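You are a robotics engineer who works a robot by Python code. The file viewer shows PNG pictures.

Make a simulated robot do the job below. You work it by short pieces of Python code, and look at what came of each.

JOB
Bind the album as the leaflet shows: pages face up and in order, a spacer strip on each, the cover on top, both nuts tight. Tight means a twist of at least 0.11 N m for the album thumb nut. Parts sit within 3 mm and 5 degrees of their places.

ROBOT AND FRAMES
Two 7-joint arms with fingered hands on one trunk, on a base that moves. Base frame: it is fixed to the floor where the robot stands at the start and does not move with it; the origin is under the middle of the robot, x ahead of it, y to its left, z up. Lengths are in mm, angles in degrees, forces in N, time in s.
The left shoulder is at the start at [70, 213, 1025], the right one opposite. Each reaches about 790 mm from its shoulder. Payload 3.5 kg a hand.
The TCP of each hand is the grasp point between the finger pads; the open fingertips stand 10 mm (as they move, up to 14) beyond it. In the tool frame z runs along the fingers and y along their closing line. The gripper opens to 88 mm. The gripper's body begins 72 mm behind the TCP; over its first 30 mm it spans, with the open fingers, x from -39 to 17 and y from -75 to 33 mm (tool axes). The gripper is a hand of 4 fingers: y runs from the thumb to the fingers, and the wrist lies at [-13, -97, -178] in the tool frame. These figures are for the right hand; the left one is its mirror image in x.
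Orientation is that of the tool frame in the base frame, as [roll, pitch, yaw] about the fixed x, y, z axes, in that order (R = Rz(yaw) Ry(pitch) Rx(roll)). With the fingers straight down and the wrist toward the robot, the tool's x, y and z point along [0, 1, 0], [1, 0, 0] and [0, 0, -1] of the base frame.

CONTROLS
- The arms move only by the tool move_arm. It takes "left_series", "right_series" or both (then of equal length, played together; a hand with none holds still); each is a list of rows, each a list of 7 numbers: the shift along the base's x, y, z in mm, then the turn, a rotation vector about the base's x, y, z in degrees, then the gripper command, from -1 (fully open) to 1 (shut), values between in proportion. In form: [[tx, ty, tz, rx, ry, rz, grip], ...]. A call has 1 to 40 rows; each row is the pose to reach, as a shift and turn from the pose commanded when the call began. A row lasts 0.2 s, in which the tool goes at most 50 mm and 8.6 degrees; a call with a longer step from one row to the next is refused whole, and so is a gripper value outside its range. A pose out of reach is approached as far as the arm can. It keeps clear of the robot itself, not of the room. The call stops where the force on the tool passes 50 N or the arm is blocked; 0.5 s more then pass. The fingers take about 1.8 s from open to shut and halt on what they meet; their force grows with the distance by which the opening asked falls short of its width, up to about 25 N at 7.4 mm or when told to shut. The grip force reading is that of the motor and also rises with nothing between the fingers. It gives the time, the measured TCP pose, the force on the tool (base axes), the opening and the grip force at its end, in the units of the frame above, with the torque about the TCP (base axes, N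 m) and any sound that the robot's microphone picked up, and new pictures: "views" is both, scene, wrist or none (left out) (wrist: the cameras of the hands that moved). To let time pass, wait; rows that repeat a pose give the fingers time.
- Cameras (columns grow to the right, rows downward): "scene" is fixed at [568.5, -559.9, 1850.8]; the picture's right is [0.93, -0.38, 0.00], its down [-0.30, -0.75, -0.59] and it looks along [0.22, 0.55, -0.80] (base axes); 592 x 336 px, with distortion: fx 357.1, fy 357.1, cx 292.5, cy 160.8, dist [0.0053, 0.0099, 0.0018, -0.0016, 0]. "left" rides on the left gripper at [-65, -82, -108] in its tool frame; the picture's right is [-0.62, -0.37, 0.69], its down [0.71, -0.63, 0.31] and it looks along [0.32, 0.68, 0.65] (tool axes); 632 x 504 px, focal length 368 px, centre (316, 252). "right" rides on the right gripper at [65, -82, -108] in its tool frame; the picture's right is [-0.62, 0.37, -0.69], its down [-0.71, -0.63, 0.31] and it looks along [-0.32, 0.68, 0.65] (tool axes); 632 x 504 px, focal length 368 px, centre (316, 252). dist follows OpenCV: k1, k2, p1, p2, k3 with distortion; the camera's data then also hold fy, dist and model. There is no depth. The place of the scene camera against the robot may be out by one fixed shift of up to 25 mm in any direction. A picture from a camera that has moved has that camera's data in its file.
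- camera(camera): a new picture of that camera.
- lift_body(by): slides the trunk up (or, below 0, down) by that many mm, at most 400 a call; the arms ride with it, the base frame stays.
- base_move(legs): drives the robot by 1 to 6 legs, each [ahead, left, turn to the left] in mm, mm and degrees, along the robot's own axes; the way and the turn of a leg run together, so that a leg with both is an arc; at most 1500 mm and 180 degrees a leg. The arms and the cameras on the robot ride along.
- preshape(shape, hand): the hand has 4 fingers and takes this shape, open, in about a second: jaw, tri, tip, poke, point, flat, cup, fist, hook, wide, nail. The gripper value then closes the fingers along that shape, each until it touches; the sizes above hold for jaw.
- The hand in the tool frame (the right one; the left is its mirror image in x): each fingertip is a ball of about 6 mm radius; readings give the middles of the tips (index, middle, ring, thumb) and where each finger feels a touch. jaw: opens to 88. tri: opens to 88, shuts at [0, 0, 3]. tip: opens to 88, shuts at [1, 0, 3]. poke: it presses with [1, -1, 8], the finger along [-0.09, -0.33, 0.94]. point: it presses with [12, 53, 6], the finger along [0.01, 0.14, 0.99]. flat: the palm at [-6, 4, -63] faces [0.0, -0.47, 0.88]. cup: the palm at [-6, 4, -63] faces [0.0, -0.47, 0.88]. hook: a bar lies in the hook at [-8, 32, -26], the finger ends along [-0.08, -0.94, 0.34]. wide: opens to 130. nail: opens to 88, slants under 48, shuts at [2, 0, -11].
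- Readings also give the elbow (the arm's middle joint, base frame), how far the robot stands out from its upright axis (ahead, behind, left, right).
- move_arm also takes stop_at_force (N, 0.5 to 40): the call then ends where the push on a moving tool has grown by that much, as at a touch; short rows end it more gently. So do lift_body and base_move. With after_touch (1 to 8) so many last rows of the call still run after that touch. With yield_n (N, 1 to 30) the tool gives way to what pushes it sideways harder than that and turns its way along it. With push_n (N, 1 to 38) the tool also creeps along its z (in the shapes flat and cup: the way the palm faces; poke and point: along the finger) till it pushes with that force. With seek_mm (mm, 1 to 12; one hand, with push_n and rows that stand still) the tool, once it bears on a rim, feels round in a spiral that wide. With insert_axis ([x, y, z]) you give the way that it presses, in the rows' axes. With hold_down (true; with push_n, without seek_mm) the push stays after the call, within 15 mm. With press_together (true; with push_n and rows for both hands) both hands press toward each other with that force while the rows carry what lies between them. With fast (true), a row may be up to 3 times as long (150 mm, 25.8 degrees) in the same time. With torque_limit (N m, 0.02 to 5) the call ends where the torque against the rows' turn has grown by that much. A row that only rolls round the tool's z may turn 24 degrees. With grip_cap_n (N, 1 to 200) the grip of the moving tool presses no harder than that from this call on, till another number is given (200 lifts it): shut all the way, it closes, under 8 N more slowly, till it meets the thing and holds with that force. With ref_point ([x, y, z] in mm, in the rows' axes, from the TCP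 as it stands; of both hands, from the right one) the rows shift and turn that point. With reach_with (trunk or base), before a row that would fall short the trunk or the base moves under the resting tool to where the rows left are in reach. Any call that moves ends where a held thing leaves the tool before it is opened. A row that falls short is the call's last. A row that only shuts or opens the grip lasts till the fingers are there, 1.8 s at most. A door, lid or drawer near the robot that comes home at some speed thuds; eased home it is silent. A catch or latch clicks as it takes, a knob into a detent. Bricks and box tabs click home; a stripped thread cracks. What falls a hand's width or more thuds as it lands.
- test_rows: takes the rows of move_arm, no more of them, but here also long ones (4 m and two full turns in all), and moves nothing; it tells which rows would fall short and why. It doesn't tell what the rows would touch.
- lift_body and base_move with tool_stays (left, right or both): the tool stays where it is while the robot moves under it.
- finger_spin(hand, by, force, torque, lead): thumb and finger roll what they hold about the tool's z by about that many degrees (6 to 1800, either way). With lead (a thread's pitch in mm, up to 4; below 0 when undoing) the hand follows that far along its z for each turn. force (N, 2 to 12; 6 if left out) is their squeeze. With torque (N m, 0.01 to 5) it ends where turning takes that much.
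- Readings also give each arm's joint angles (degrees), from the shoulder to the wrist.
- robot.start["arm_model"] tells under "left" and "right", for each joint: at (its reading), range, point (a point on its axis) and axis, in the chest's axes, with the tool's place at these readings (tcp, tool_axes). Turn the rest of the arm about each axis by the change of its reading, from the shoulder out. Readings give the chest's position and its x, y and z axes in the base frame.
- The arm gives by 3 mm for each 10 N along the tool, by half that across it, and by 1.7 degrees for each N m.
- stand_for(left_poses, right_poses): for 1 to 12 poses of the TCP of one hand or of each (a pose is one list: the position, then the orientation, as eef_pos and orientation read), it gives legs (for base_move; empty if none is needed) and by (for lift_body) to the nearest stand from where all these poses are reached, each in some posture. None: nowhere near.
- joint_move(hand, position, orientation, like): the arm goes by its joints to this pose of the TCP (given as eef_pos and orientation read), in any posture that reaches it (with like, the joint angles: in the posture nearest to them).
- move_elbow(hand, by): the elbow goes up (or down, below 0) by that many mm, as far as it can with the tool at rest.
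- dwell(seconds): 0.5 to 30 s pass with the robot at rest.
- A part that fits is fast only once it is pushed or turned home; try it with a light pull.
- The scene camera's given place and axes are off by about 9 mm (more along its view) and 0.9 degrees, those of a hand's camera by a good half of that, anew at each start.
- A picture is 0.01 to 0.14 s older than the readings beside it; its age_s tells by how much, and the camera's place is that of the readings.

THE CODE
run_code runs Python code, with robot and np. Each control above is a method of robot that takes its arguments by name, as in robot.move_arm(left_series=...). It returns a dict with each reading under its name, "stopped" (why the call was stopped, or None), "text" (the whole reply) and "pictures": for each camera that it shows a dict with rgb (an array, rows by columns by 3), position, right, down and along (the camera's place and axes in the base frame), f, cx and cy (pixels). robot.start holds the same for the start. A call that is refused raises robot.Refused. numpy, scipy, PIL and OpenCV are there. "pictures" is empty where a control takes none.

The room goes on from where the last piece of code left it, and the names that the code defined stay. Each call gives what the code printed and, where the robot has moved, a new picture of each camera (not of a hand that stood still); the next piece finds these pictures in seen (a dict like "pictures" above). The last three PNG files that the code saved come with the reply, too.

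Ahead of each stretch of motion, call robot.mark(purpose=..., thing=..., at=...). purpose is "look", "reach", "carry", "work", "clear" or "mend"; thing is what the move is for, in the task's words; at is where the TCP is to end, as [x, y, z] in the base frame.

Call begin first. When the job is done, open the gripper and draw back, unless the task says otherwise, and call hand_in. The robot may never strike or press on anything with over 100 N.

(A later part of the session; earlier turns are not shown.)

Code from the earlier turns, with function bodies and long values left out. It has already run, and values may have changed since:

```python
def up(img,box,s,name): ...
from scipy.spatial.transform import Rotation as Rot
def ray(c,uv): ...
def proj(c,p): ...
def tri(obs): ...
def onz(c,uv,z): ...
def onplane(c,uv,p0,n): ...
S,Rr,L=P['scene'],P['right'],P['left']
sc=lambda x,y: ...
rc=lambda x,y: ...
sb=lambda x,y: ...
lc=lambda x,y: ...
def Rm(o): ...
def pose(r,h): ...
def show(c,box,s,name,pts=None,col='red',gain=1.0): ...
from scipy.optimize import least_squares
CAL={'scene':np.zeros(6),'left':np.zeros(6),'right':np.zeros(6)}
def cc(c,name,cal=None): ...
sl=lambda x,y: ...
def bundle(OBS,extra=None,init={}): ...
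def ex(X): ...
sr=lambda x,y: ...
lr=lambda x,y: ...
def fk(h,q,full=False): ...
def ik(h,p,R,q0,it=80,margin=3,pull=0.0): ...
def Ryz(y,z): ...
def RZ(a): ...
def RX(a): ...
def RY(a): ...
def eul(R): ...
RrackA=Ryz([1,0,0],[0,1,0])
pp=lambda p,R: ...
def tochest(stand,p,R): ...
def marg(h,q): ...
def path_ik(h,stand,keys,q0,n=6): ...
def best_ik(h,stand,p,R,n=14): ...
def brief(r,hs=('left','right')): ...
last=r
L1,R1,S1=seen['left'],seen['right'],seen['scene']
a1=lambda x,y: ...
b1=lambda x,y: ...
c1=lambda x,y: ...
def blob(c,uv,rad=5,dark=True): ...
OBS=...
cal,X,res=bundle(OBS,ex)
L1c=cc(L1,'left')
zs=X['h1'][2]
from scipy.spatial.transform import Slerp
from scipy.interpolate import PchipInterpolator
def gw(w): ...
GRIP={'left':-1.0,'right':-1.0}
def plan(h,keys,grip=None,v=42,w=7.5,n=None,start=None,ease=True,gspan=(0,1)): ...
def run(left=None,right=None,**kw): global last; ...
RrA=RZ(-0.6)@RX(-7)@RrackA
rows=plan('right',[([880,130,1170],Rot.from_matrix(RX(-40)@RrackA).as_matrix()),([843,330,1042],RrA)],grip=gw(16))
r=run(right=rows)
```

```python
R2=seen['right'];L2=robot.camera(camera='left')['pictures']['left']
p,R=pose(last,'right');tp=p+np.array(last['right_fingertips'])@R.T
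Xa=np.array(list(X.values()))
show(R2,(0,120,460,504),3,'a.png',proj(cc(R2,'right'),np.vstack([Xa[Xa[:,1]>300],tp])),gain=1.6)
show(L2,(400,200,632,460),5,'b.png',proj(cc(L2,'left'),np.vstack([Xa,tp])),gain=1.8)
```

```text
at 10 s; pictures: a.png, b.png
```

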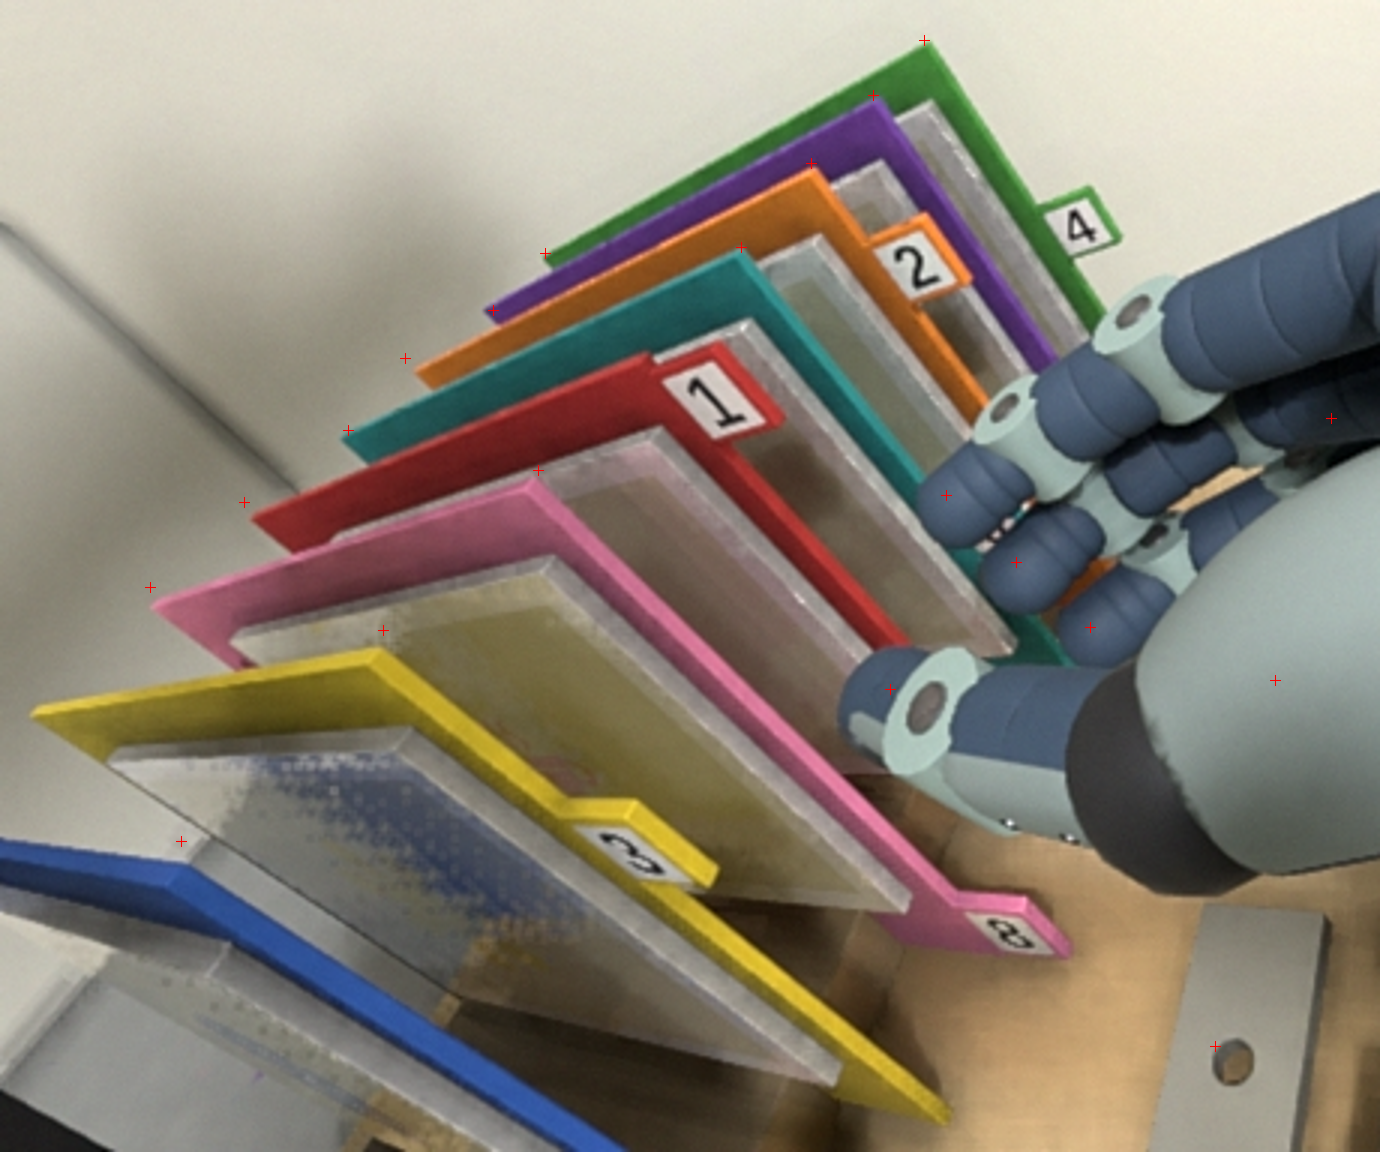

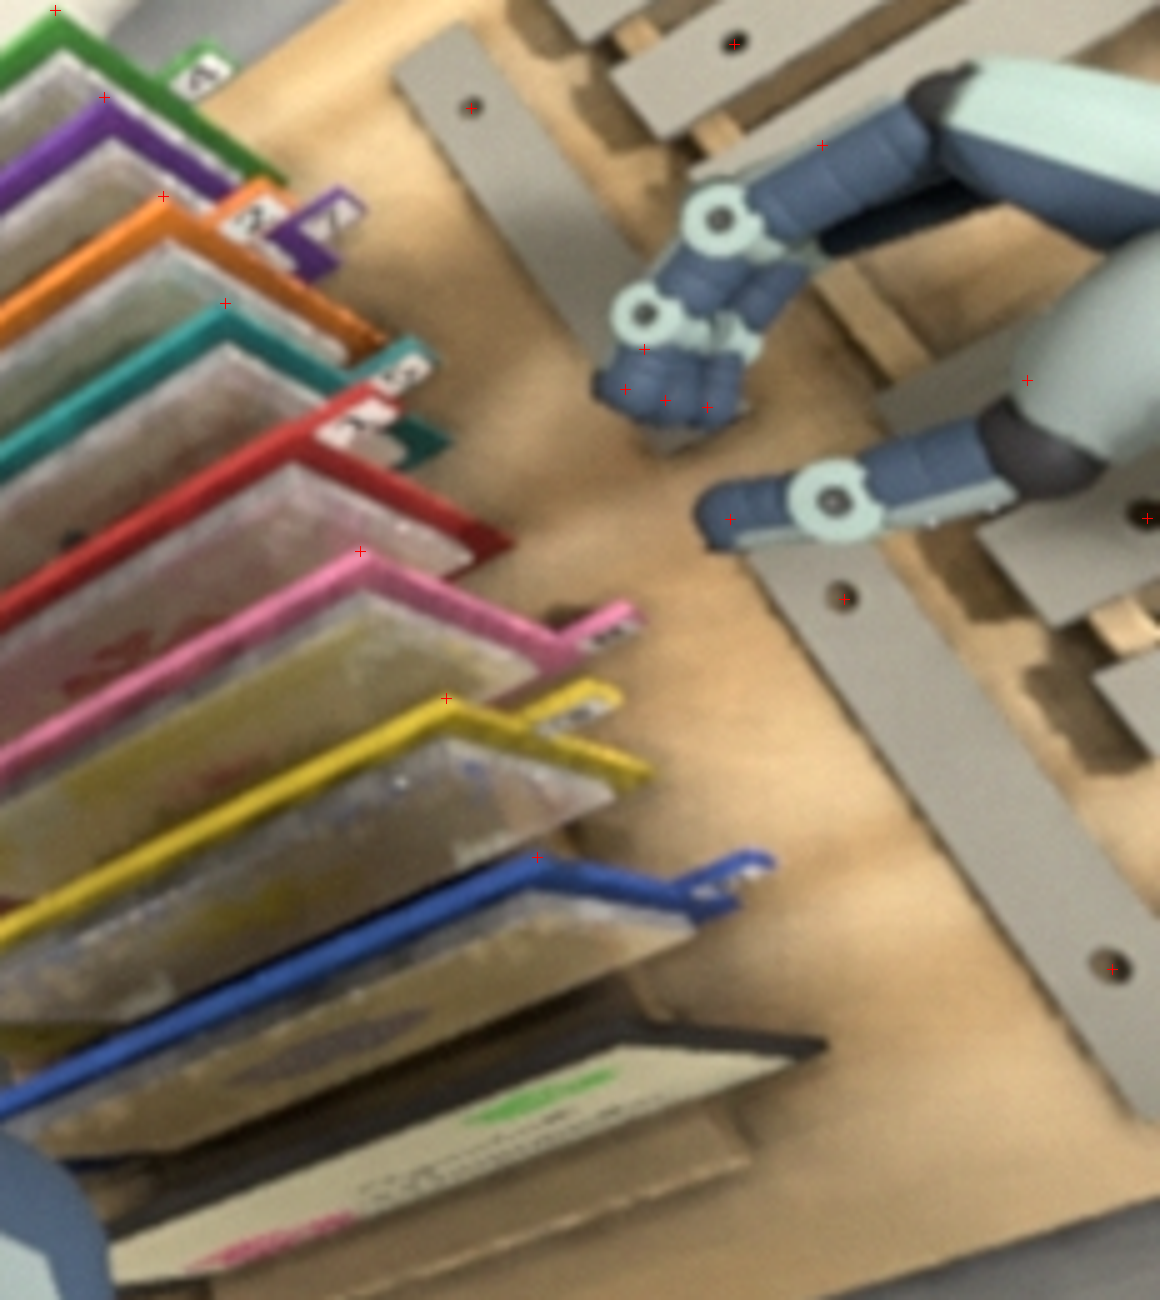

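```python
a2=lambda x,y:(x/3,120+y/3); b2=lambda x,y:(400+x/5,200+y/5)
for n,uv in [('green_tr',(930,42)),('purple_tr',(877,98)),('orange_tr',(814,168)),('teal_tr',(742,252)),('pink_tr',(533,481)),('yellow_tr',(381,651)),('green_tl',(543,259)),('purple_tl',(484,313)),('orange_tl',(414,373)),('teal_tl',(342,439)),('red_tl',(250,519)),('pink_tl',(151,607))]:
    OBS.append(('right',R2,n,a2(*uv),1.5))
OBS+=[('right',R2,'f1b',a2(1233,1061),0.6),('right',R2,'h3',(533.5,428),0.6)]
for n,uv in [('f1b',(842,596)),('f1',(1111,967)),('f2b',(471,107)),('h5',(736,43))]: OBS.append(('left',L2,n,blob(L2,b2(*uv),5),0.3))
for n,a,b in [('dip',(1005,407),(645,315)),('pip',(1133,310),(720,220)),('tip_ip',(927,708),(835,502))]:
    OBS+=[('right',R2,n,a2(*a),0.6),('left',L2,n,b2(*b),0.6)]
OBS+=[('right',R2,tp[0],a2(962,503),3),('right',R2,tp[1],a2(1022,570),3),('right',R2,tp[2],a2(1098,626),3),('right',R2,tp[3],a2(890,700),4),('left',L2,tp[3],b2(730,516),1.5),('left',L2,tp[0],b2(634,388),1.5)]
cal,X,res=bundle(OBS,ex);CAL.update(cal)
print(cal,np.sqrt(np.mean(res**2)))
for k in ['dip','pip','tip_ip']: print(k,R.T@(X[k]-p))
L2c,R2c=cc(L2,'left'),cc(R2,'right')
for n,uv in [('mcp',(940,110)),('pip out',(700,182)),('dip out',(618,295)),('thumb ip out',(845,545)),('thumb mid out',(1010,505)),('thumb mp out',(1075,497))]:
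    print(n,R.T@(onplane(L2c,b2(*uv),p+R[:,0]*(10 if 'thumb' not in n else 4),R[:,0])-p))
for k in X:
    if k.endswith('_tr') or k.endswith('_tl') or k[0] in 'pcf': print(k,X[k])
# page thickness etc. from the tab edge
for n,uv in [('yel front corner',(372,668)),('yel back corner',(385,648)),('yel bottom',(948,1122))]: print(n,onplane(R2c,a2(*uv),X['yellow_tr'],[0,1,0]))
for n,uv in [('sleeve front',(400,750)),('sleeve back',(412,728))]: print(n,onplane(R2c,a2(*uv),X['yellow_tr']+[0,5,0],[0,1,0]))
print('hole dia',[onz(R2c,a2(*uv),X['f1b'][2]) for uv in [(1213,1061),(1254,1061),(1233,1038),(1233,1085)]])
```

```text
{'scene': array([ 1.16, 11.56, -0.42, -0.91, -0.34, -0.12]), 'left': array([-1.33,  2.86,  9.4 ,  0.03,  0.1 , -0.13]), 'right': array([-6.01,  0.93, 10.79,  0.03, -0.29,  0.51])} 0.48834591208316275
dip [11.64 21.38 -7.91]
pip [ 13.76  27.82 -28.29]
tip_ip [  6.67 -23.21 -13.46]
mcp [ 10.    24.26 -65.55]
pip out [ 10.    38.01 -29.33]
dip out [10.   28.41 -5.96]
thumb ip out [  4.   -29.16 -10.24]
thumb mid out [  4.   -35.85 -33.96]
thumb mp out [  4.   -39.33 -41.92]
blue_tr [ 782.67  385.27 1077.92]
c1 [ 749.02 -125.39  942.12]
c2 [ 879.32 -116.08  942.06]
c3 [ 890.38 -285.47  942.1 ]
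c4 [ 761.57 -294.75  942.08]
f1 [749.25 333.77 952.77]
f1b [829.34 331.89 952.77]
f2 [898.86 333.74 952.76]
f2b [978.81 331.63 952.78]
green_tl [ 993.98  551.15 1077.24]
green_tr [ 992.16  382.19 1077.5 ]
lf_tl [1052.84  -84.64 1205.55]
lf_tr [1107.36 -502.5  1206.11]
orange_tl [ 934.47  554.45 1077.3 ]
orange_tr [ 932.17  382.79 1077.66]
pb1 [ 774.89 -134.21  942.18]
pb2 [ 855.82 -129.1   942.18]
pink_tl [ 845.17  555.55 1077.43]
pink_tr [ 843.28  385.3  1076.74]
pip [ 869.58  302.54 1059.28]
pt1 [ 774.79 -134.08 1010.69]
pt2 [ 855.69 -129.02 1009.23]
purple_tl [ 964.26  551.72 1076.76]
purple_tr [ 963.02  382.8  1077.69]
red_tl [ 873.76  554.19 1077.31]
teal_tl [ 905.71  554.33 1076.85]
teal_tr [ 902.58  383.25 1076.92]
yellow_tr [ 812.4   385.23 1076.82]
yel front corner [ 809.93  385.23 1076.05]
yel back corner [ 812.68  385.23 1076.51]
yel bottom [815.11 385.23 947.42]
sleeve front [ 806.36  390.23 1064.82]
sleeve back [ 809.24  390.23 1065.45]
hole dia [array([829.18, 335.11, 952.77]), array([830.04, 328.54, 952.77]), array([832.9 , 332.51, 952.77]), array([826.28, 331.23, 952.77])]
at 10 s; pictures: none, as the robot has not moved
```

```python
RrA=RZ(-0.6)@RX(-8)@RrackA
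rows=plan('right',[([841,372,1019.5],RrA)],grip=gw(12),v=20)
r=run(right=rows,views='wrist');brief(r,['right']);print(r['right_fingertips'])
R3=r['pictures']['right'];L3=robot.camera(camera='left')['pictures']['left']
p,R=pose(last,'right');tp=p+np.array(last['right_fingertips'])@R.T;print(tp)
Xa=np.array(list(X.values()))
show(R3,(120,150,480,504),3.4,'a.png',proj(cc(R3,'right'),np.vstack([Xa[Xa[:,1]>300],tp])),gain=1.6)
show(L3,(440,230,590,400),7,'b.png',proj(cc(L3,'left'),np.vstack([tp])),gain=1.8)
```

```text
t 10.9 stopped None
right [837.8, 372.6, 1019.4] [178.6, -82.2, 90.7] F [0.2, -0.1, -0.2] T [-0.01, 0.03, 0.0] w 12.0 0.0 q [101.3, -13.4, 48.6, 86.6, -12.5, 54.6, 28.2]
[[5.0, 12.2, 2.8], [-8.8, 12.3, 2.9], [-23.4, 13.1, 0.2], [0.3, -13.2, 3.4]]
[[ 850.03  375.91 1024.01]
 [ 850.15  374.13 1010.33]
 [ 850.94  369.47  996.23]
 [ 824.64  376.17 1019.19]]
at 11 s; pictures: scene, right, a.png, b.png
```

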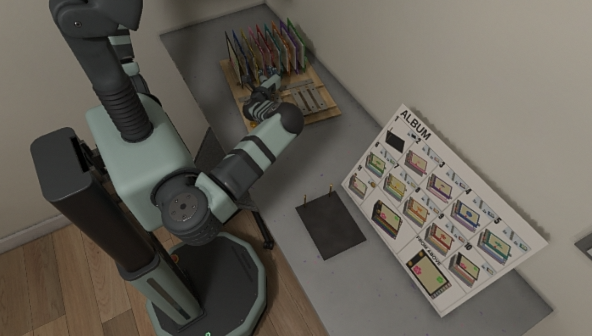

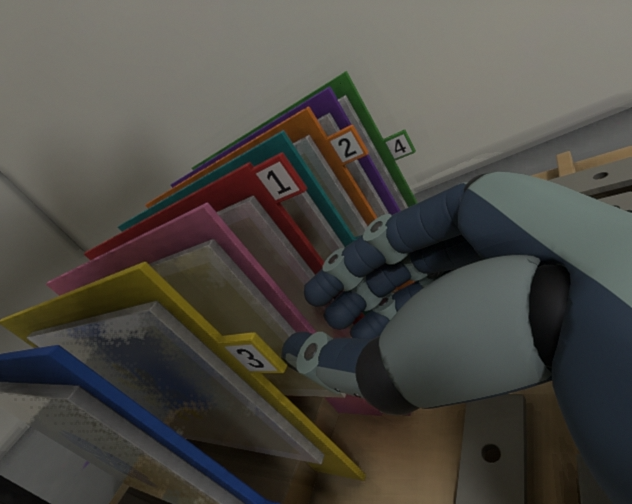

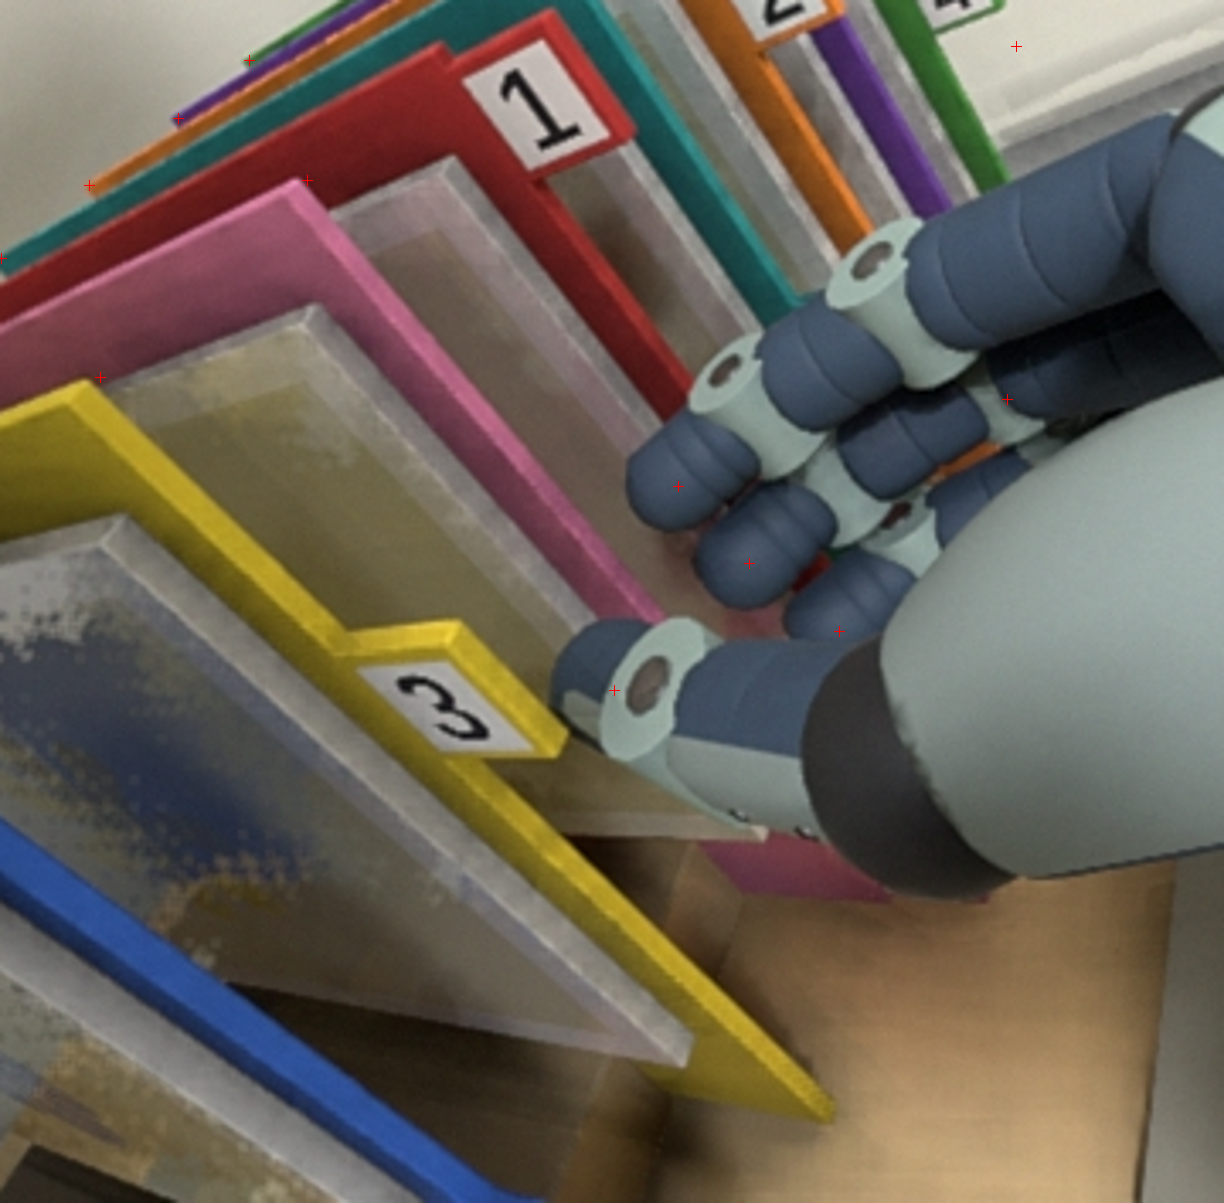

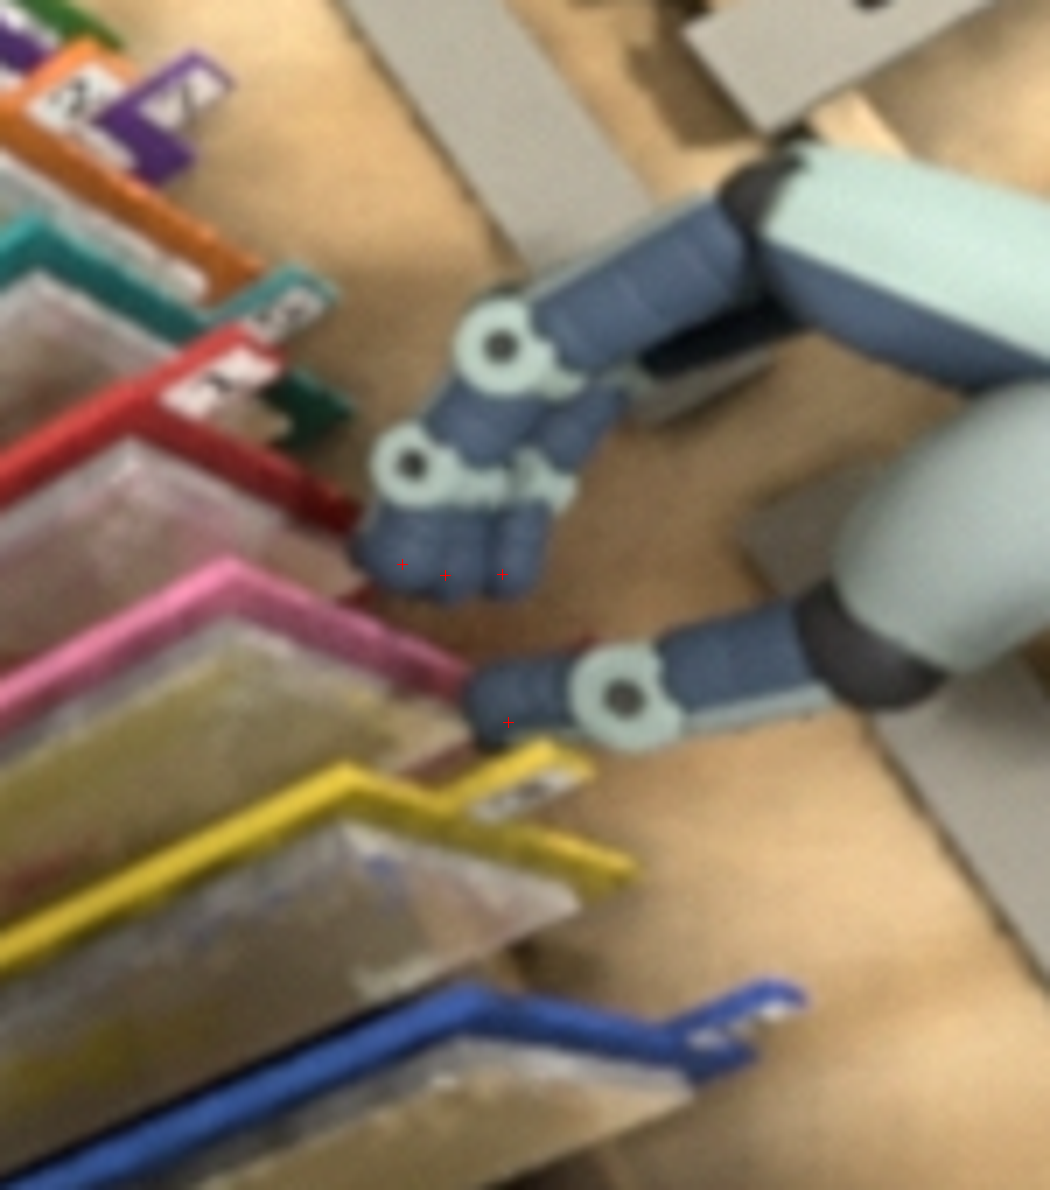

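```python
def pnp(c,name,obs,sp=2.0,sr_=0.3,pivot=None):
    """returns world-frame shift and rotation of the hand that best explains obs [(P3,uv,sigma)]"""
    c0=cc(c,name);piv=c0['position'] if pivot is None else pivot
    def mk(x):
        Q=Rot.from_rotvec(np.radians(x[3:])).as_matrix();d=dict(c0)
        d['position']=piv+Q@(c0['position']-piv)+x[:3]
        for k in ('right','down','along'):d[k]=Q@c0[k]
        return d
    f=lambda x:np.r_[np.ravel([(proj(mk(x),P_)-uv)/s for P_,uv,s in obs]),x[:3]/sp,x[3:]/sr_]
    s=least_squares(f,np.zeros(6),loss='soft_l1',f_scale=2)
    return s.x,mk(s.x),s.fun
a3=lambda x,y:(120+x/3.4,150+y/3.4)
ob=[(X['pink_tr'],a3(299,180),1.2),(X['yellow_tr'],a3(86,380),1.2),(X['green_tl'],a3(246,66),1),(X['purple_tl'],a3(172,123),1),(X['orange_tl'],a3(90,187),1),(X['green_tr'],(346,71.5),1),(X['purple_tr'],(330,87),1),(X['f1b'],blob(R3,(491,452),14),0.7),(X['h6'],blob(R3,(601,175),9),0.7)]
x,c3,f=pnp(R3,'right',ob,pivot=p);print(x,f)
for n,uv in [('pink back',(660,618)),('pink front',(632,622))]: print(n,onplane(c3,a3(*uv),[0,385.3,0],[0,1,0]))
print('sleeve front',onplane(c3,a3(572,630),[0,390.3,0],[0,1,0]),'red sleeve',onplane(c3,a3(620,428),[0,389.5,0],[0,1,0]),'yellow back',onplane(c3,a3(520,770),[0,385.3,0],[0,1,0]))
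```

```text
[ 0.69 -0.93 -0.44  0.05 -0.17  0.06] [-0.67  0.62  0.13 -0.18  0.41 -1.06  1.2  -0.56 -0.89  0.07  0.29  0.43 -0.59  0.07  0.66 -0.1  -0.42  0.06  0.34 -0.47 -0.22  0.17 -0.57  0.19]
pink back [ 844.86  385.3  1008.64]
pink front [ 841.06  385.3  1012.37]
sleeve front [ 837.29  390.3  1016.02] red sleeve [ 863.21  389.5  1025.1 ] yellow back [ 816.94  385.3  1017.19]
at 11 s; pictures: none, as the robot has not moved
```

```python
g=GRIP['right']
r=run(right=[[1.5,3,0,0,0,0,g],[2.2,8,0,0,0,0,g],[2.2,13,0,0,0,0,g],[2.2,18,0,0,0,0,g],[2.2,23,0,0,0,0,g]],stop_at_force=4);brief(r,['right']);print(r['text'][-900:])
if not r['stopped']:
    r=run(right=[[0,0,0,0,0,0,1]]);brief(r,['right']);print(r['right_fingertips'],{k:v for k,v in r.items() if 'touch' in k})
L4=robot.camera(camera='left')['pictures']['left']
show(L4,(400,230,590,420),6,'b.png',gain=1.8)
```

```text
t 12.4 stopped None
right [843.3, 393.0, 1021.3] [178.6, -82.2, 90.6] F [0.1, -3.2, -0.6] T [0.02, 0.06, 0.05] w 11.5 0.0 q [99.2, -15.9, 50.7, 80.4, -9.4, 51.6, 28.7]
.4]]
left_joint angles: [169.9, 35.9, 51.4, 85.1, 83.2, -34.2, -50.5]
left_elbow: [443.3, 400.5, 1418.7]
right_eef_pos: [843.3, 393.0, 1021.3]
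right_orientation: [178.6, -82.2, 90.6]
right_wrist_force: [0.1, -3.2, -0.6]
right_ft_torque: [0.02, 0.06, 0.05]
right_gripper_width: 11.5
right_finger_force: 0.0
right_shape: jaw
right_fingertips: [[5.0, 12.2, 2.8], [-8.7, 10.3, 3.7], [-23.4, 13.1, 0.2], [-0.1, -11.6, 1.1]]
right_touch: [-, [-9.2, 32.1, -7.4], -, [3.2, -29.5, -25.0]]
right_joint angles: [99.2, -15.9, 50.7, 80.4, -9.4, 51.6, 28.7]
right_elbow: [746.0, -26.8, 1199.7]
right joints allow a turn about the tool's z of: [150.0, -60.0]
trunk travel left (down, up): [-737.0, 103.0]
robot x, y, heading: [387.8, 10.6, 10.8]
stands out: [559.0, 265.0, 447.0, 277.0]
chest position: [389.7, 15.5, 1175.2]
chest axes: [[0.9817, 0.1902, -0.0028], [-0.1902, 0.9817, -0.0009], [0.0026, 0.0014, 1.0]]
t 13.3 stopped None
right [842.4, 394.9, 1022.4] [178.6, -82.2, 90.7] F [1.3, 1.3, -0.7] T [0.0, -0.06, -0.01] w 3.2 25.1 q [99.1, -16.0, 50.8, 80.3, -9.3, 51.6, 28.7]
[[4.7, 6.8, 2.7], [-8.1, 6.7, 2.8], [-23.1, 7.2, 1.3], [-0.4, -8.4, 1.7]] {'right_touch': [[5.2, 2.2, 3.2], [-8.7, 1.9, 2.4], [-22.3, 2.4, 0.5], [0.5, -4.5, 2.4]]}
at 13 s; pictures: scene, right, b.png
```

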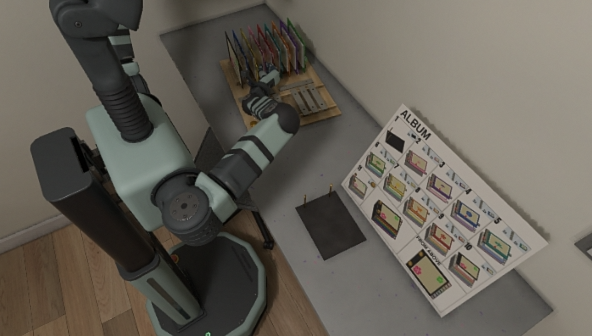

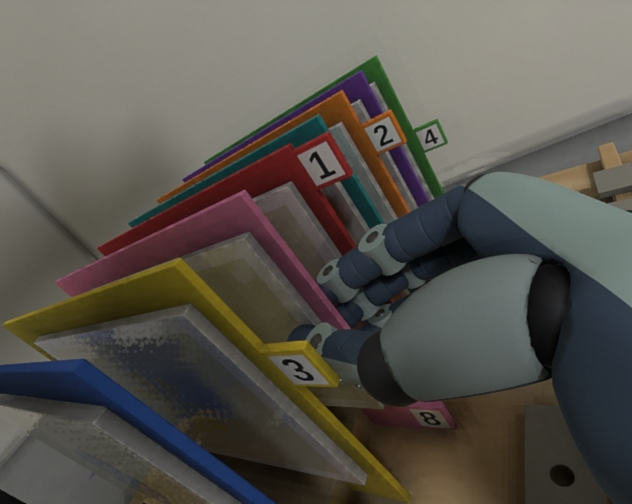

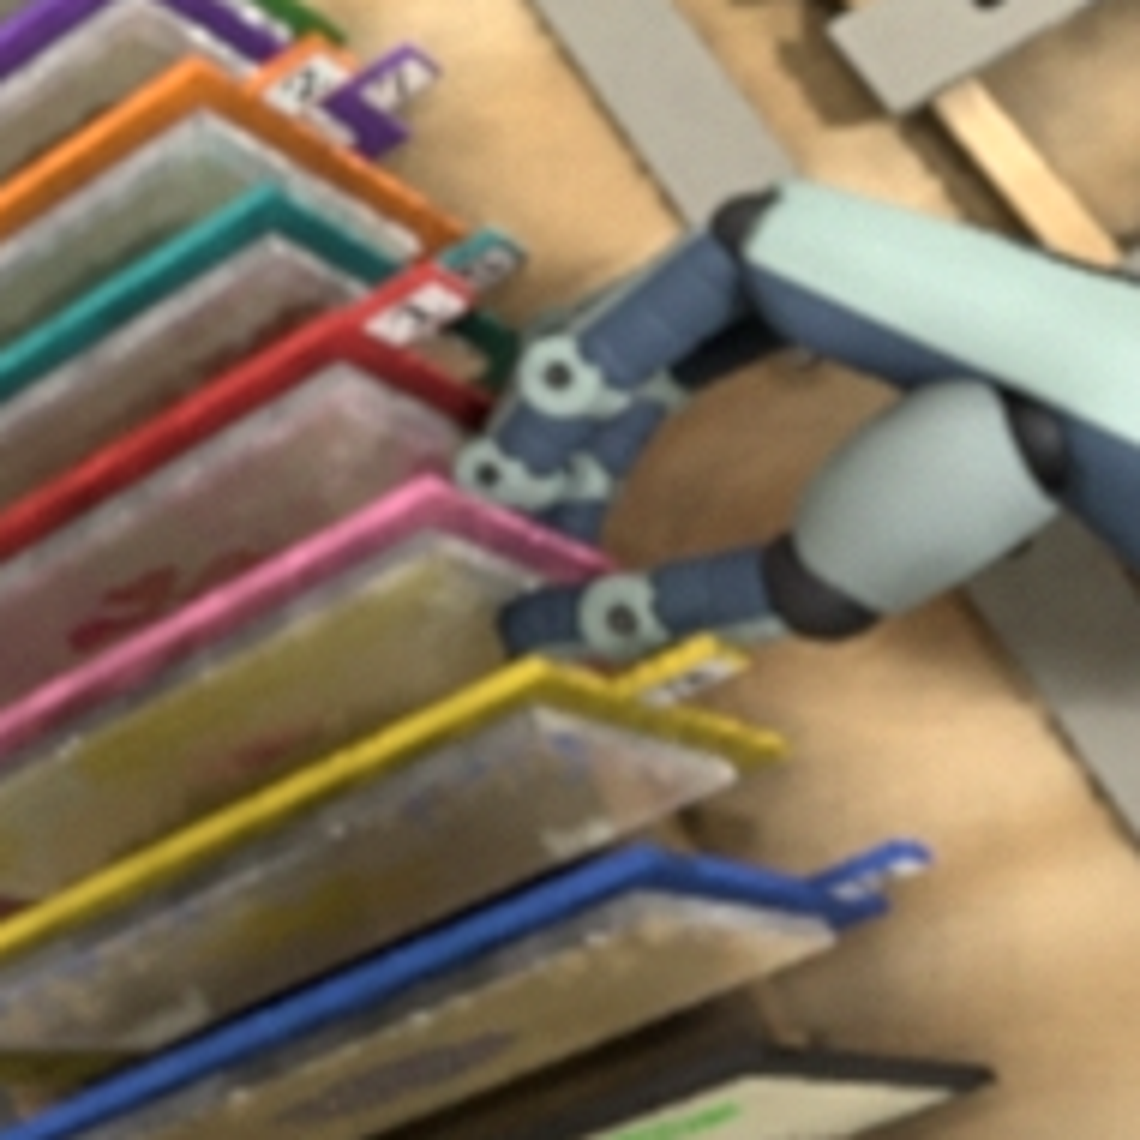

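```python
CMD={'right':(np.array([842.2,394.6,1020.6]),pose(last,'right')[1]),'left':(np.array([773.6,372.6,1320.6]),pose(last,'left')[1])}
def resync(h,gain=1.0):
    p,R=pose(last,h);p0,R0=CMD[h]
    CMD[h]=(p0+gain*(p-p0),Rot.from_rotvec(gain*Rot.from_matrix(R@R0.T).as_rotvec()).as_matrix()@R0)
def run(left=None,right=None,**kw):
    global last
    a={}
    if left and right:
        n=max(len(left),len(right));left=left+[left[-1]]*(n-len(left));right=right+[right[-1]]*(n-len(right))
    if left:a['left_series']=left
    if right:a['right_series']=right
    r=robot.move_arm(**a,**kw);last=r
    for h,rows in (('left',left),('right',right)):
        if not rows: continue
        GRIP[h]=rows[-1][6];p0,R0=CMD[h]
        CMD[h]=(p0+np.array(rows[-1][:3]),Rot.from_rotvec(rows[-1][3:6],degrees=True).as_matrix()@R0)
        p,R=pose(r,h)
        if r['stopped'] or 'push_n' in kw or np.linalg.norm(p-CMD[h][0])>7:
            print('resync',h,p-CMD[h][0],r['stopped']);resync(h)
    return r
def P_(h,keys,grip=None,**kw): return plan(h,keys,grip,start=kw.pop('start',CMD[h]),**kw)
def dev(h):
    p,R=pose(last,h);print(h,'cmd',CMD[h][0],'meas-cmd',p-CMD[h][0],Rot.from_matrix(R@CMD[h][1].T).as_rotvec(degrees=True),'F',last[h+'_wrist_force'],'T',last[h+'_ft_torque'],'w',last[h+'_gripper_width'],last[h+'_finger_force'])
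YAW=3.7
p0,R0=CMD['right']
Rflat=RZ(YAW)@RY(90)@RZ(0.6)@R0
keys=[(p0+[0,0,30],R0),(p0+[-2,-170,75],R0),([838,20,1115],RZ(YAW/2)@RY(50)@R0),([834,-200,1085],Rflat),([834,-281,1055],Rflat)]
rows=P_('right',keys,v=36)
print(len(rows),np.array(rows)[:5],robot.test_rows(right_series=rows)['text'])
```

```text
23 [[   0.      0.     19.41    0.      0.      0.      1.  ]
 [  -0.2   -16.55   46.61    0.      0.      0.      1.  ]
 [  -0.6   -50.19   57.06    0.      0.      0.      1.  ]
 [  -1.01  -84.85   63.6     0.      0.      0.      1.  ]
 [  -1.42 -119.78   68.6     0.      0.      0.      1.  ]] every row is in reach
right fingertips at the last pose, as now bent (base frame): [[838.0, -277.0, 1049.0], [824.0, -279.0, 1048.0], [811.0, -284.0, 1048.0], [833.0, -279.0, 1064.0]]
at 13 s; pictures: scene
```

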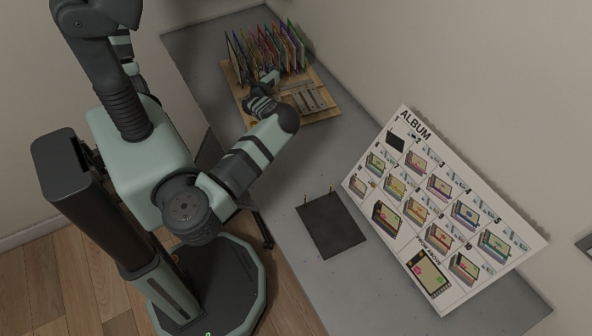

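```python
robot.mark(purpose='carry',thing='pink page 8',at=[834,-281,990])
def prefix(pre,h,keys,**kw):
    """short straight rows first, then the smooth path"""
    p0,R0=CMD[h];g=GRIP[h]
    rest=plan(h,keys,start=(p0+np.array(pre[-1],float),R0),**kw)
    return [list(map(float,a))+[0,0,0,g] for a in pre]+[list(np.array(r_[:3])+pre[-1])+r_[3:] for r_ in rest]
keys=[(p0+[-1,-40,50],R0),(p0+[-2,-175,80],R0),([838,20,1120],RZ(YAW/2)@RY(50)@R0),([834,-200,1105],Rflat),([834,-281,1085],Rflat)]
rows=prefix([[0,0,5],[0,0,14],[0,0,26]],'right',keys,v=36)
r=run(right=rows);dev('right');print(r['right_fingertips'],r.get('right_touch'),r['right_joint angles'],r['right_elbow'])
```

```text
right cmd [ 834. -281. 1085.] meas-cmd [ 0.3 -0.1  1.1] [0.15 0.31 0.1 ] F [0.7, 1.1, 0.5] T [-0.07, 0.01, 0.0] w 2.0 24.7
[[3.8, 6.3, 2.3], [-8.4, 6.7, 3.0], [-23.5, 4.8, -0.1], [0.5, -7.3, 2.6]] [[5.7, 3.8, 2.5], [-7.6, 3.3, 3.6], [-21.8, 1.4, 0.3], [-0.1, -2.6, 2.3]] [159.2, 64.1, 5.2, 82.6, 69.4, -79.2, 6.9] [619.1, -428.2, 1283.0]
at 19 s; pictures: scene, right
```

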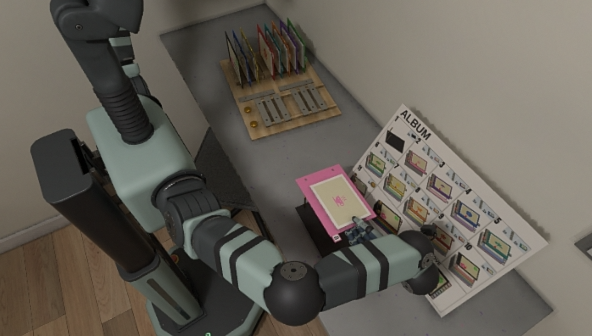

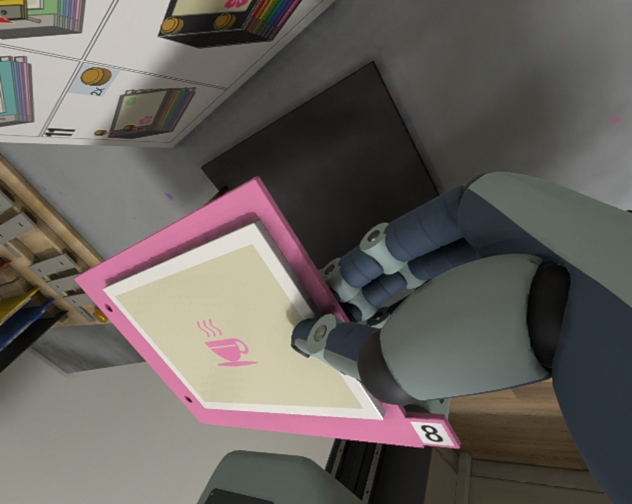

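```python
R5=seen['right'];S5=seen['scene']
show(R5,(60,160,280,440),5,'a.png',gain=1.3)
show(R5,(330,380,480,470),6,'b.png',gain=1.3)
show(S5,(285,150,395,260),9,'c.png',gain=1.3)
```

```text
at 19 s; pictures: a.png, b.png, c.png
```

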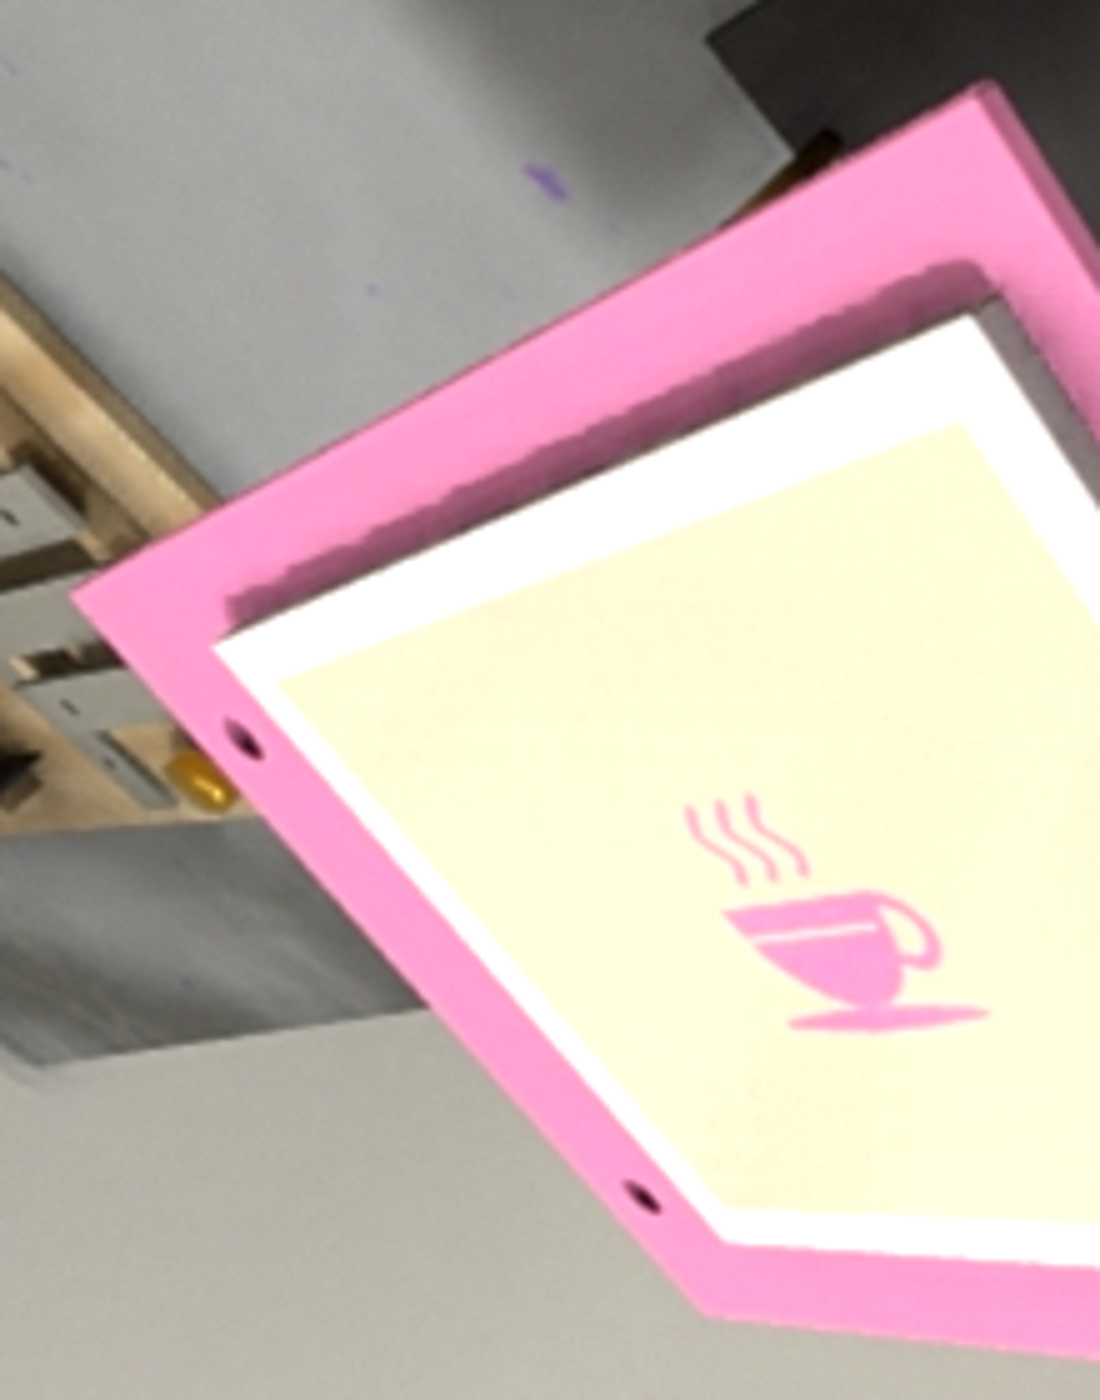

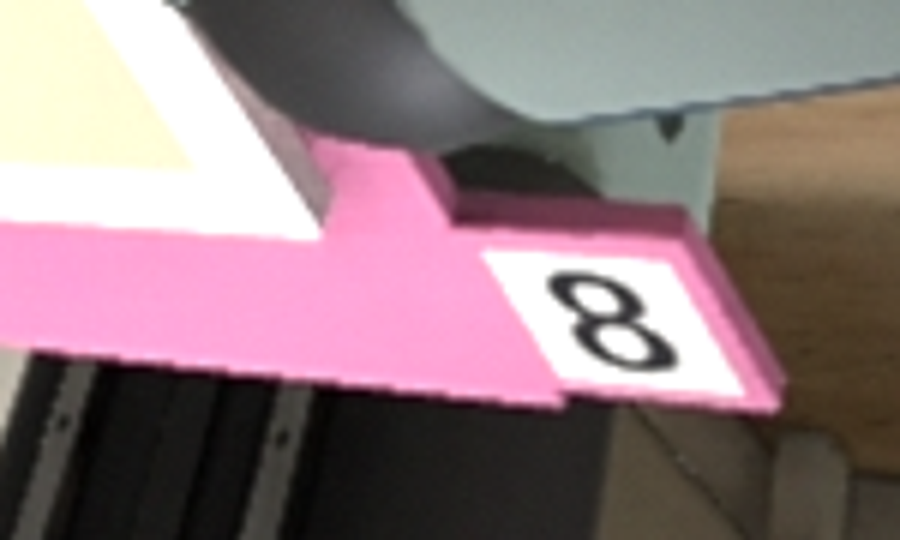

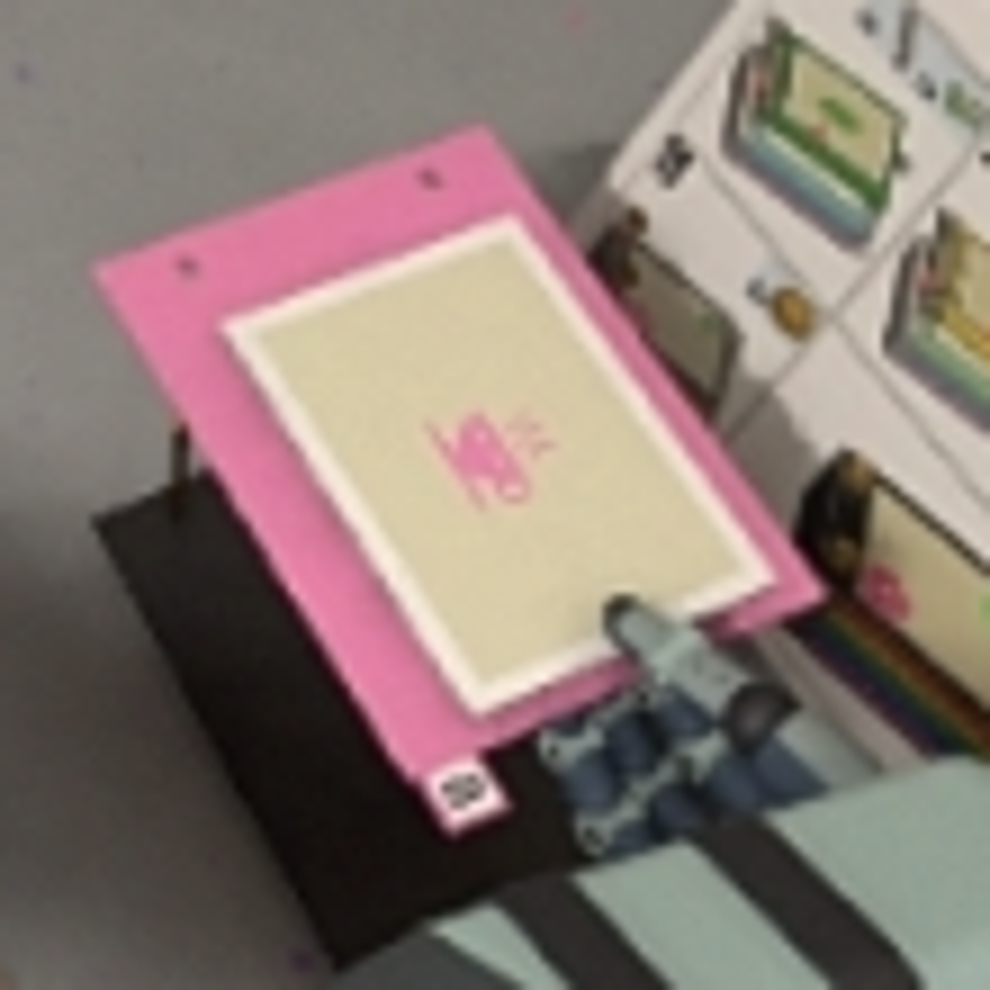

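```python
a5=lambda x,y:(60+x/5,160+y/5);b5=lambda x,y:(330+x/6,380+y/6);c5=lambda x,y:(285+x/9,150+y/9)
R5c=cc(R5,'right');S5c=cc(S5,'scene')
def model(d):
    e,sl0,sl1,sw,sh=d
    return {'TL':[65,e,0],'BL':[-65,e,0],'TR':[65,e-170,0],'BR':[-65,e-170,0],'H2':[40,0,0],'H1':[-40,0,0],'sTL':[sw,sl0,sh],'sBL':[-sw,sl0,sh],'sTR':[sw,sl1,sh],'sBR':[-sw,sl1,sh]}
ob={'TL':a5(70,597),'BL':a5(707,1316),'TR':a5(978,93),'BR':b5(562,409),'H2':a5(244,738),'H1':a5(643,1196),'sTL':a5(213,648),'sBL':a5(724,1242),'sTR':a5(971,314),'sBR':b5(322,240)}
def f(x):
    M=model(x[6:]);Rp=Rot.from_rotvec(np.radians(x[3:6])).as_matrix()
    return np.r_[np.ravel([proj(R5c,x[:3]+Rp@np.array(M[k]))-ob[k] for k in ob]),(x[6]-11)/1]
s=least_squares(f,[815,-131,1080,0,0,4,11,-17,-152,54,4]);print(s.x,s.fun)
M=model(s.x[6:]);Rp=Rot.from_rotvec(np.radians(s.x[3:6])).as_matrix()
for k,uv in {'TL':(485,122),'BL':(90,268),'H2':(430,178),'H1':(188,267),'TR':(824,588)}.items(): print(k,proj(S5c,s.x[:3]+Rp@np.array(M[k]))-c5(*uv))
p,R=pose(last,'right');print('page in tool',R.T@(s.x[:3]-p))
print('back cover',proj(R5c,X['c2']),a5(706,40),proj(R5c,X['c3']),proj(R5c,X['pb2']),a5(832,138))
Lstrip=RZ(-0.8)@Ryz([1,0,0],[0,0,-1])
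rows=P_('left',[([847,245,1010],Lstrip)],grip=gw(34));print(len(rows),robot.test_rows(left_series=rows)['text'])
```

```text
[ 813.3  -130.52 1082.35   -0.58    7.5     5.46   11.06   -4.74 -145.15   51.62   -2.3 ] [ 0.17 -0.86 -0.03  0.37 -0.43  0.32  0.45 -0.33  0.17  0.22 -0.16  0.22 -0.25 -0.41  0.04  0.28  0.23  0.2  -0.13 -0.12  0.06]
TL [-0.53  0.54]
BL [-0.01 -0.06]
H2 [-0.2   0.31]
H1 [-0.09  0.2 ]
TR [-0.62  0.48]
page in tool [  9.71   4.   151.72]
back cover [200.36 168.61] (201.2, 168.0) [374.22  63.01] [226.85 187.91] (226.4, 187.6)
10 every row is in reach
left fingertips at the last pose, as now bent (base frame): [[894.0, 238.0, 1009.0], [896.0, 252.0, 1008.0], [896.0, 266.0, 1011.0], [796.0, 244.0, 1010.0]]
at 19 s; pictures: scene
```

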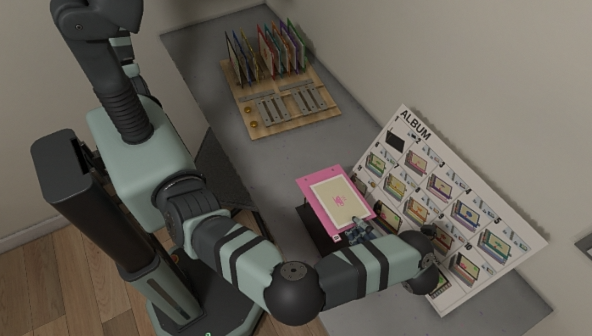

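```python
robot.mark(purpose='reach',thing='spacer strip',at=[847,239,962])
r=robot.preshape(shape='tri',hand='left');last=r;print(r['left_fingertips'],r['left_gripper_width'])
rows=P_('left',[([846,239,1000],Lstrip)],grip=gw(30))
r=run(left=rows);dev('left');print(r['left_fingertips'],r['left_joint angles'],r['left_elbow']);dev('right');print(r['right_fingertips'])
```

```text
[[-6.9, 48.5, 1.8], [6.8, 50.2, 3.3], [21.6, -5.9, -44.0], [0.4, -50.2, 0.4]] 86.5
left cmd [ 846.  239. 1000.] meas-cmd [-4.   1.5  3.7] [0.2 0.1 0. ] F [0.1, -0.1, -0.2] T [0.01, 0.0, 0.02] w 30.9 0.0
[[-6.4, 21.1, 3.0], [7.2, 20.8, 3.1], [20.6, -6.7, -46.9], [-0.4, -22.3, 2.1]] [133.5, 33.8, 49.7, 122.1, 48.3, 12.2, -19.1] [583.7, 418.5, 1337.7]
right cmd [ 834. -281. 1085.] meas-cmd [-1.2  2.   0.5] [0.33 0.45 0.  ] F [0.7, -0.5, -0.3] T [-0.06, -0.01, 0.0] w 1.4 24.9
[[5.9, 6.1, 1.9], [-9.7, 6.2, 3.1], [-23.5, 4.8, -0.1], [0.5, -7.3, 2.6]]
at 24 s; pictures: scene, left
```

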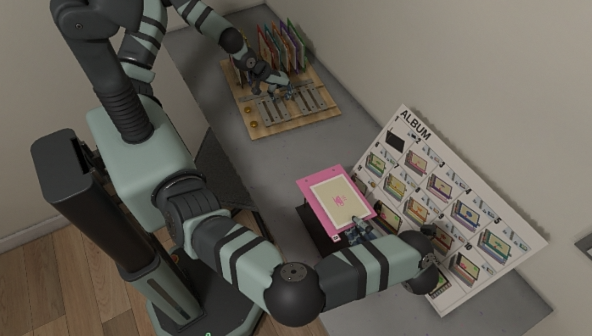

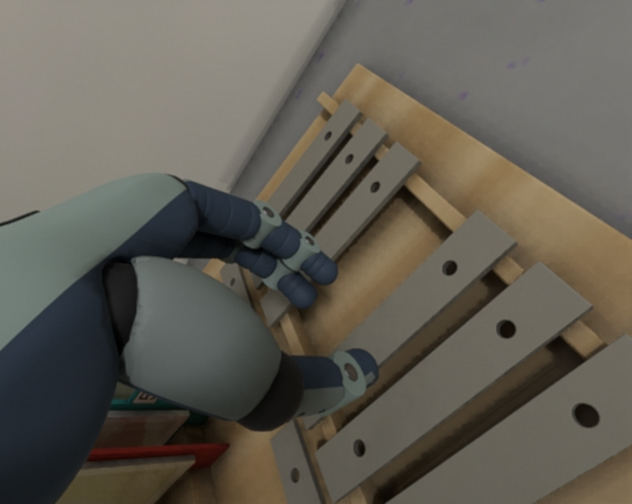

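```python
L6=seen['left'];L6c=cc(L6,'left');p,R=pose(last,'left')
hs={'h1b':((586,415),18),'h2b':((506,329),14),'h3b':((450,268),11),'h4b':((375,187),8),'h5b':((349,159),7),'h6b':((328,135),6),'h2':((360,448),12),'f1b':((295,475),9)}
ob=[]
for k,(uv,rad) in hs.items():
    b=blob(L6,uv,rad);ob.append((X[k],b,0.6));print(k,b,proj(L6c,X[k]))
ob.append((X['t2'],(358.5,64),0.8))
x,c6,f=pnp(L6,'left',ob,pivot=p,sp=3);print(x,f,'true tcp',p+x[:3])
tp=p+np.array(last['left_fingertips'])@R.T
show(L6,(280,170,632,504),3.6,'a.png',proj(L6c,tp),gain=1.6)
```

```text
h1b [586.16 415.33] [588.51 417.81]
h2b [506.74 329.29] [507.34 330.25]
h3b [450.49 268.18] [450.58 267.34]
h4b [375.61 186.94] [375.09 187.8 ]
h5b [349.66 158.68] [350.21 159.46]
h6b [328.39 135.62] [328.72 136.4 ]
h2 [360.32 448.61] [360.82 450.92]
f1b [295.1  475.73] [296.31 477.13]
[-0.67  0.22  0.51 -0.39  0.24  0.08] [ 0.6   0.61 -0.51 -0.18 -0.52 -2.43 -1.01  0.75  0.8   0.6   0.39  0.5  -0.15  0.53  0.49 -0.78 -0.09 -0.58 -0.22  0.07  0.17 -1.3   0.81  0.28] true tcp [ 841.33  240.72 1004.21]
at 24 s; pictures: a.png
```

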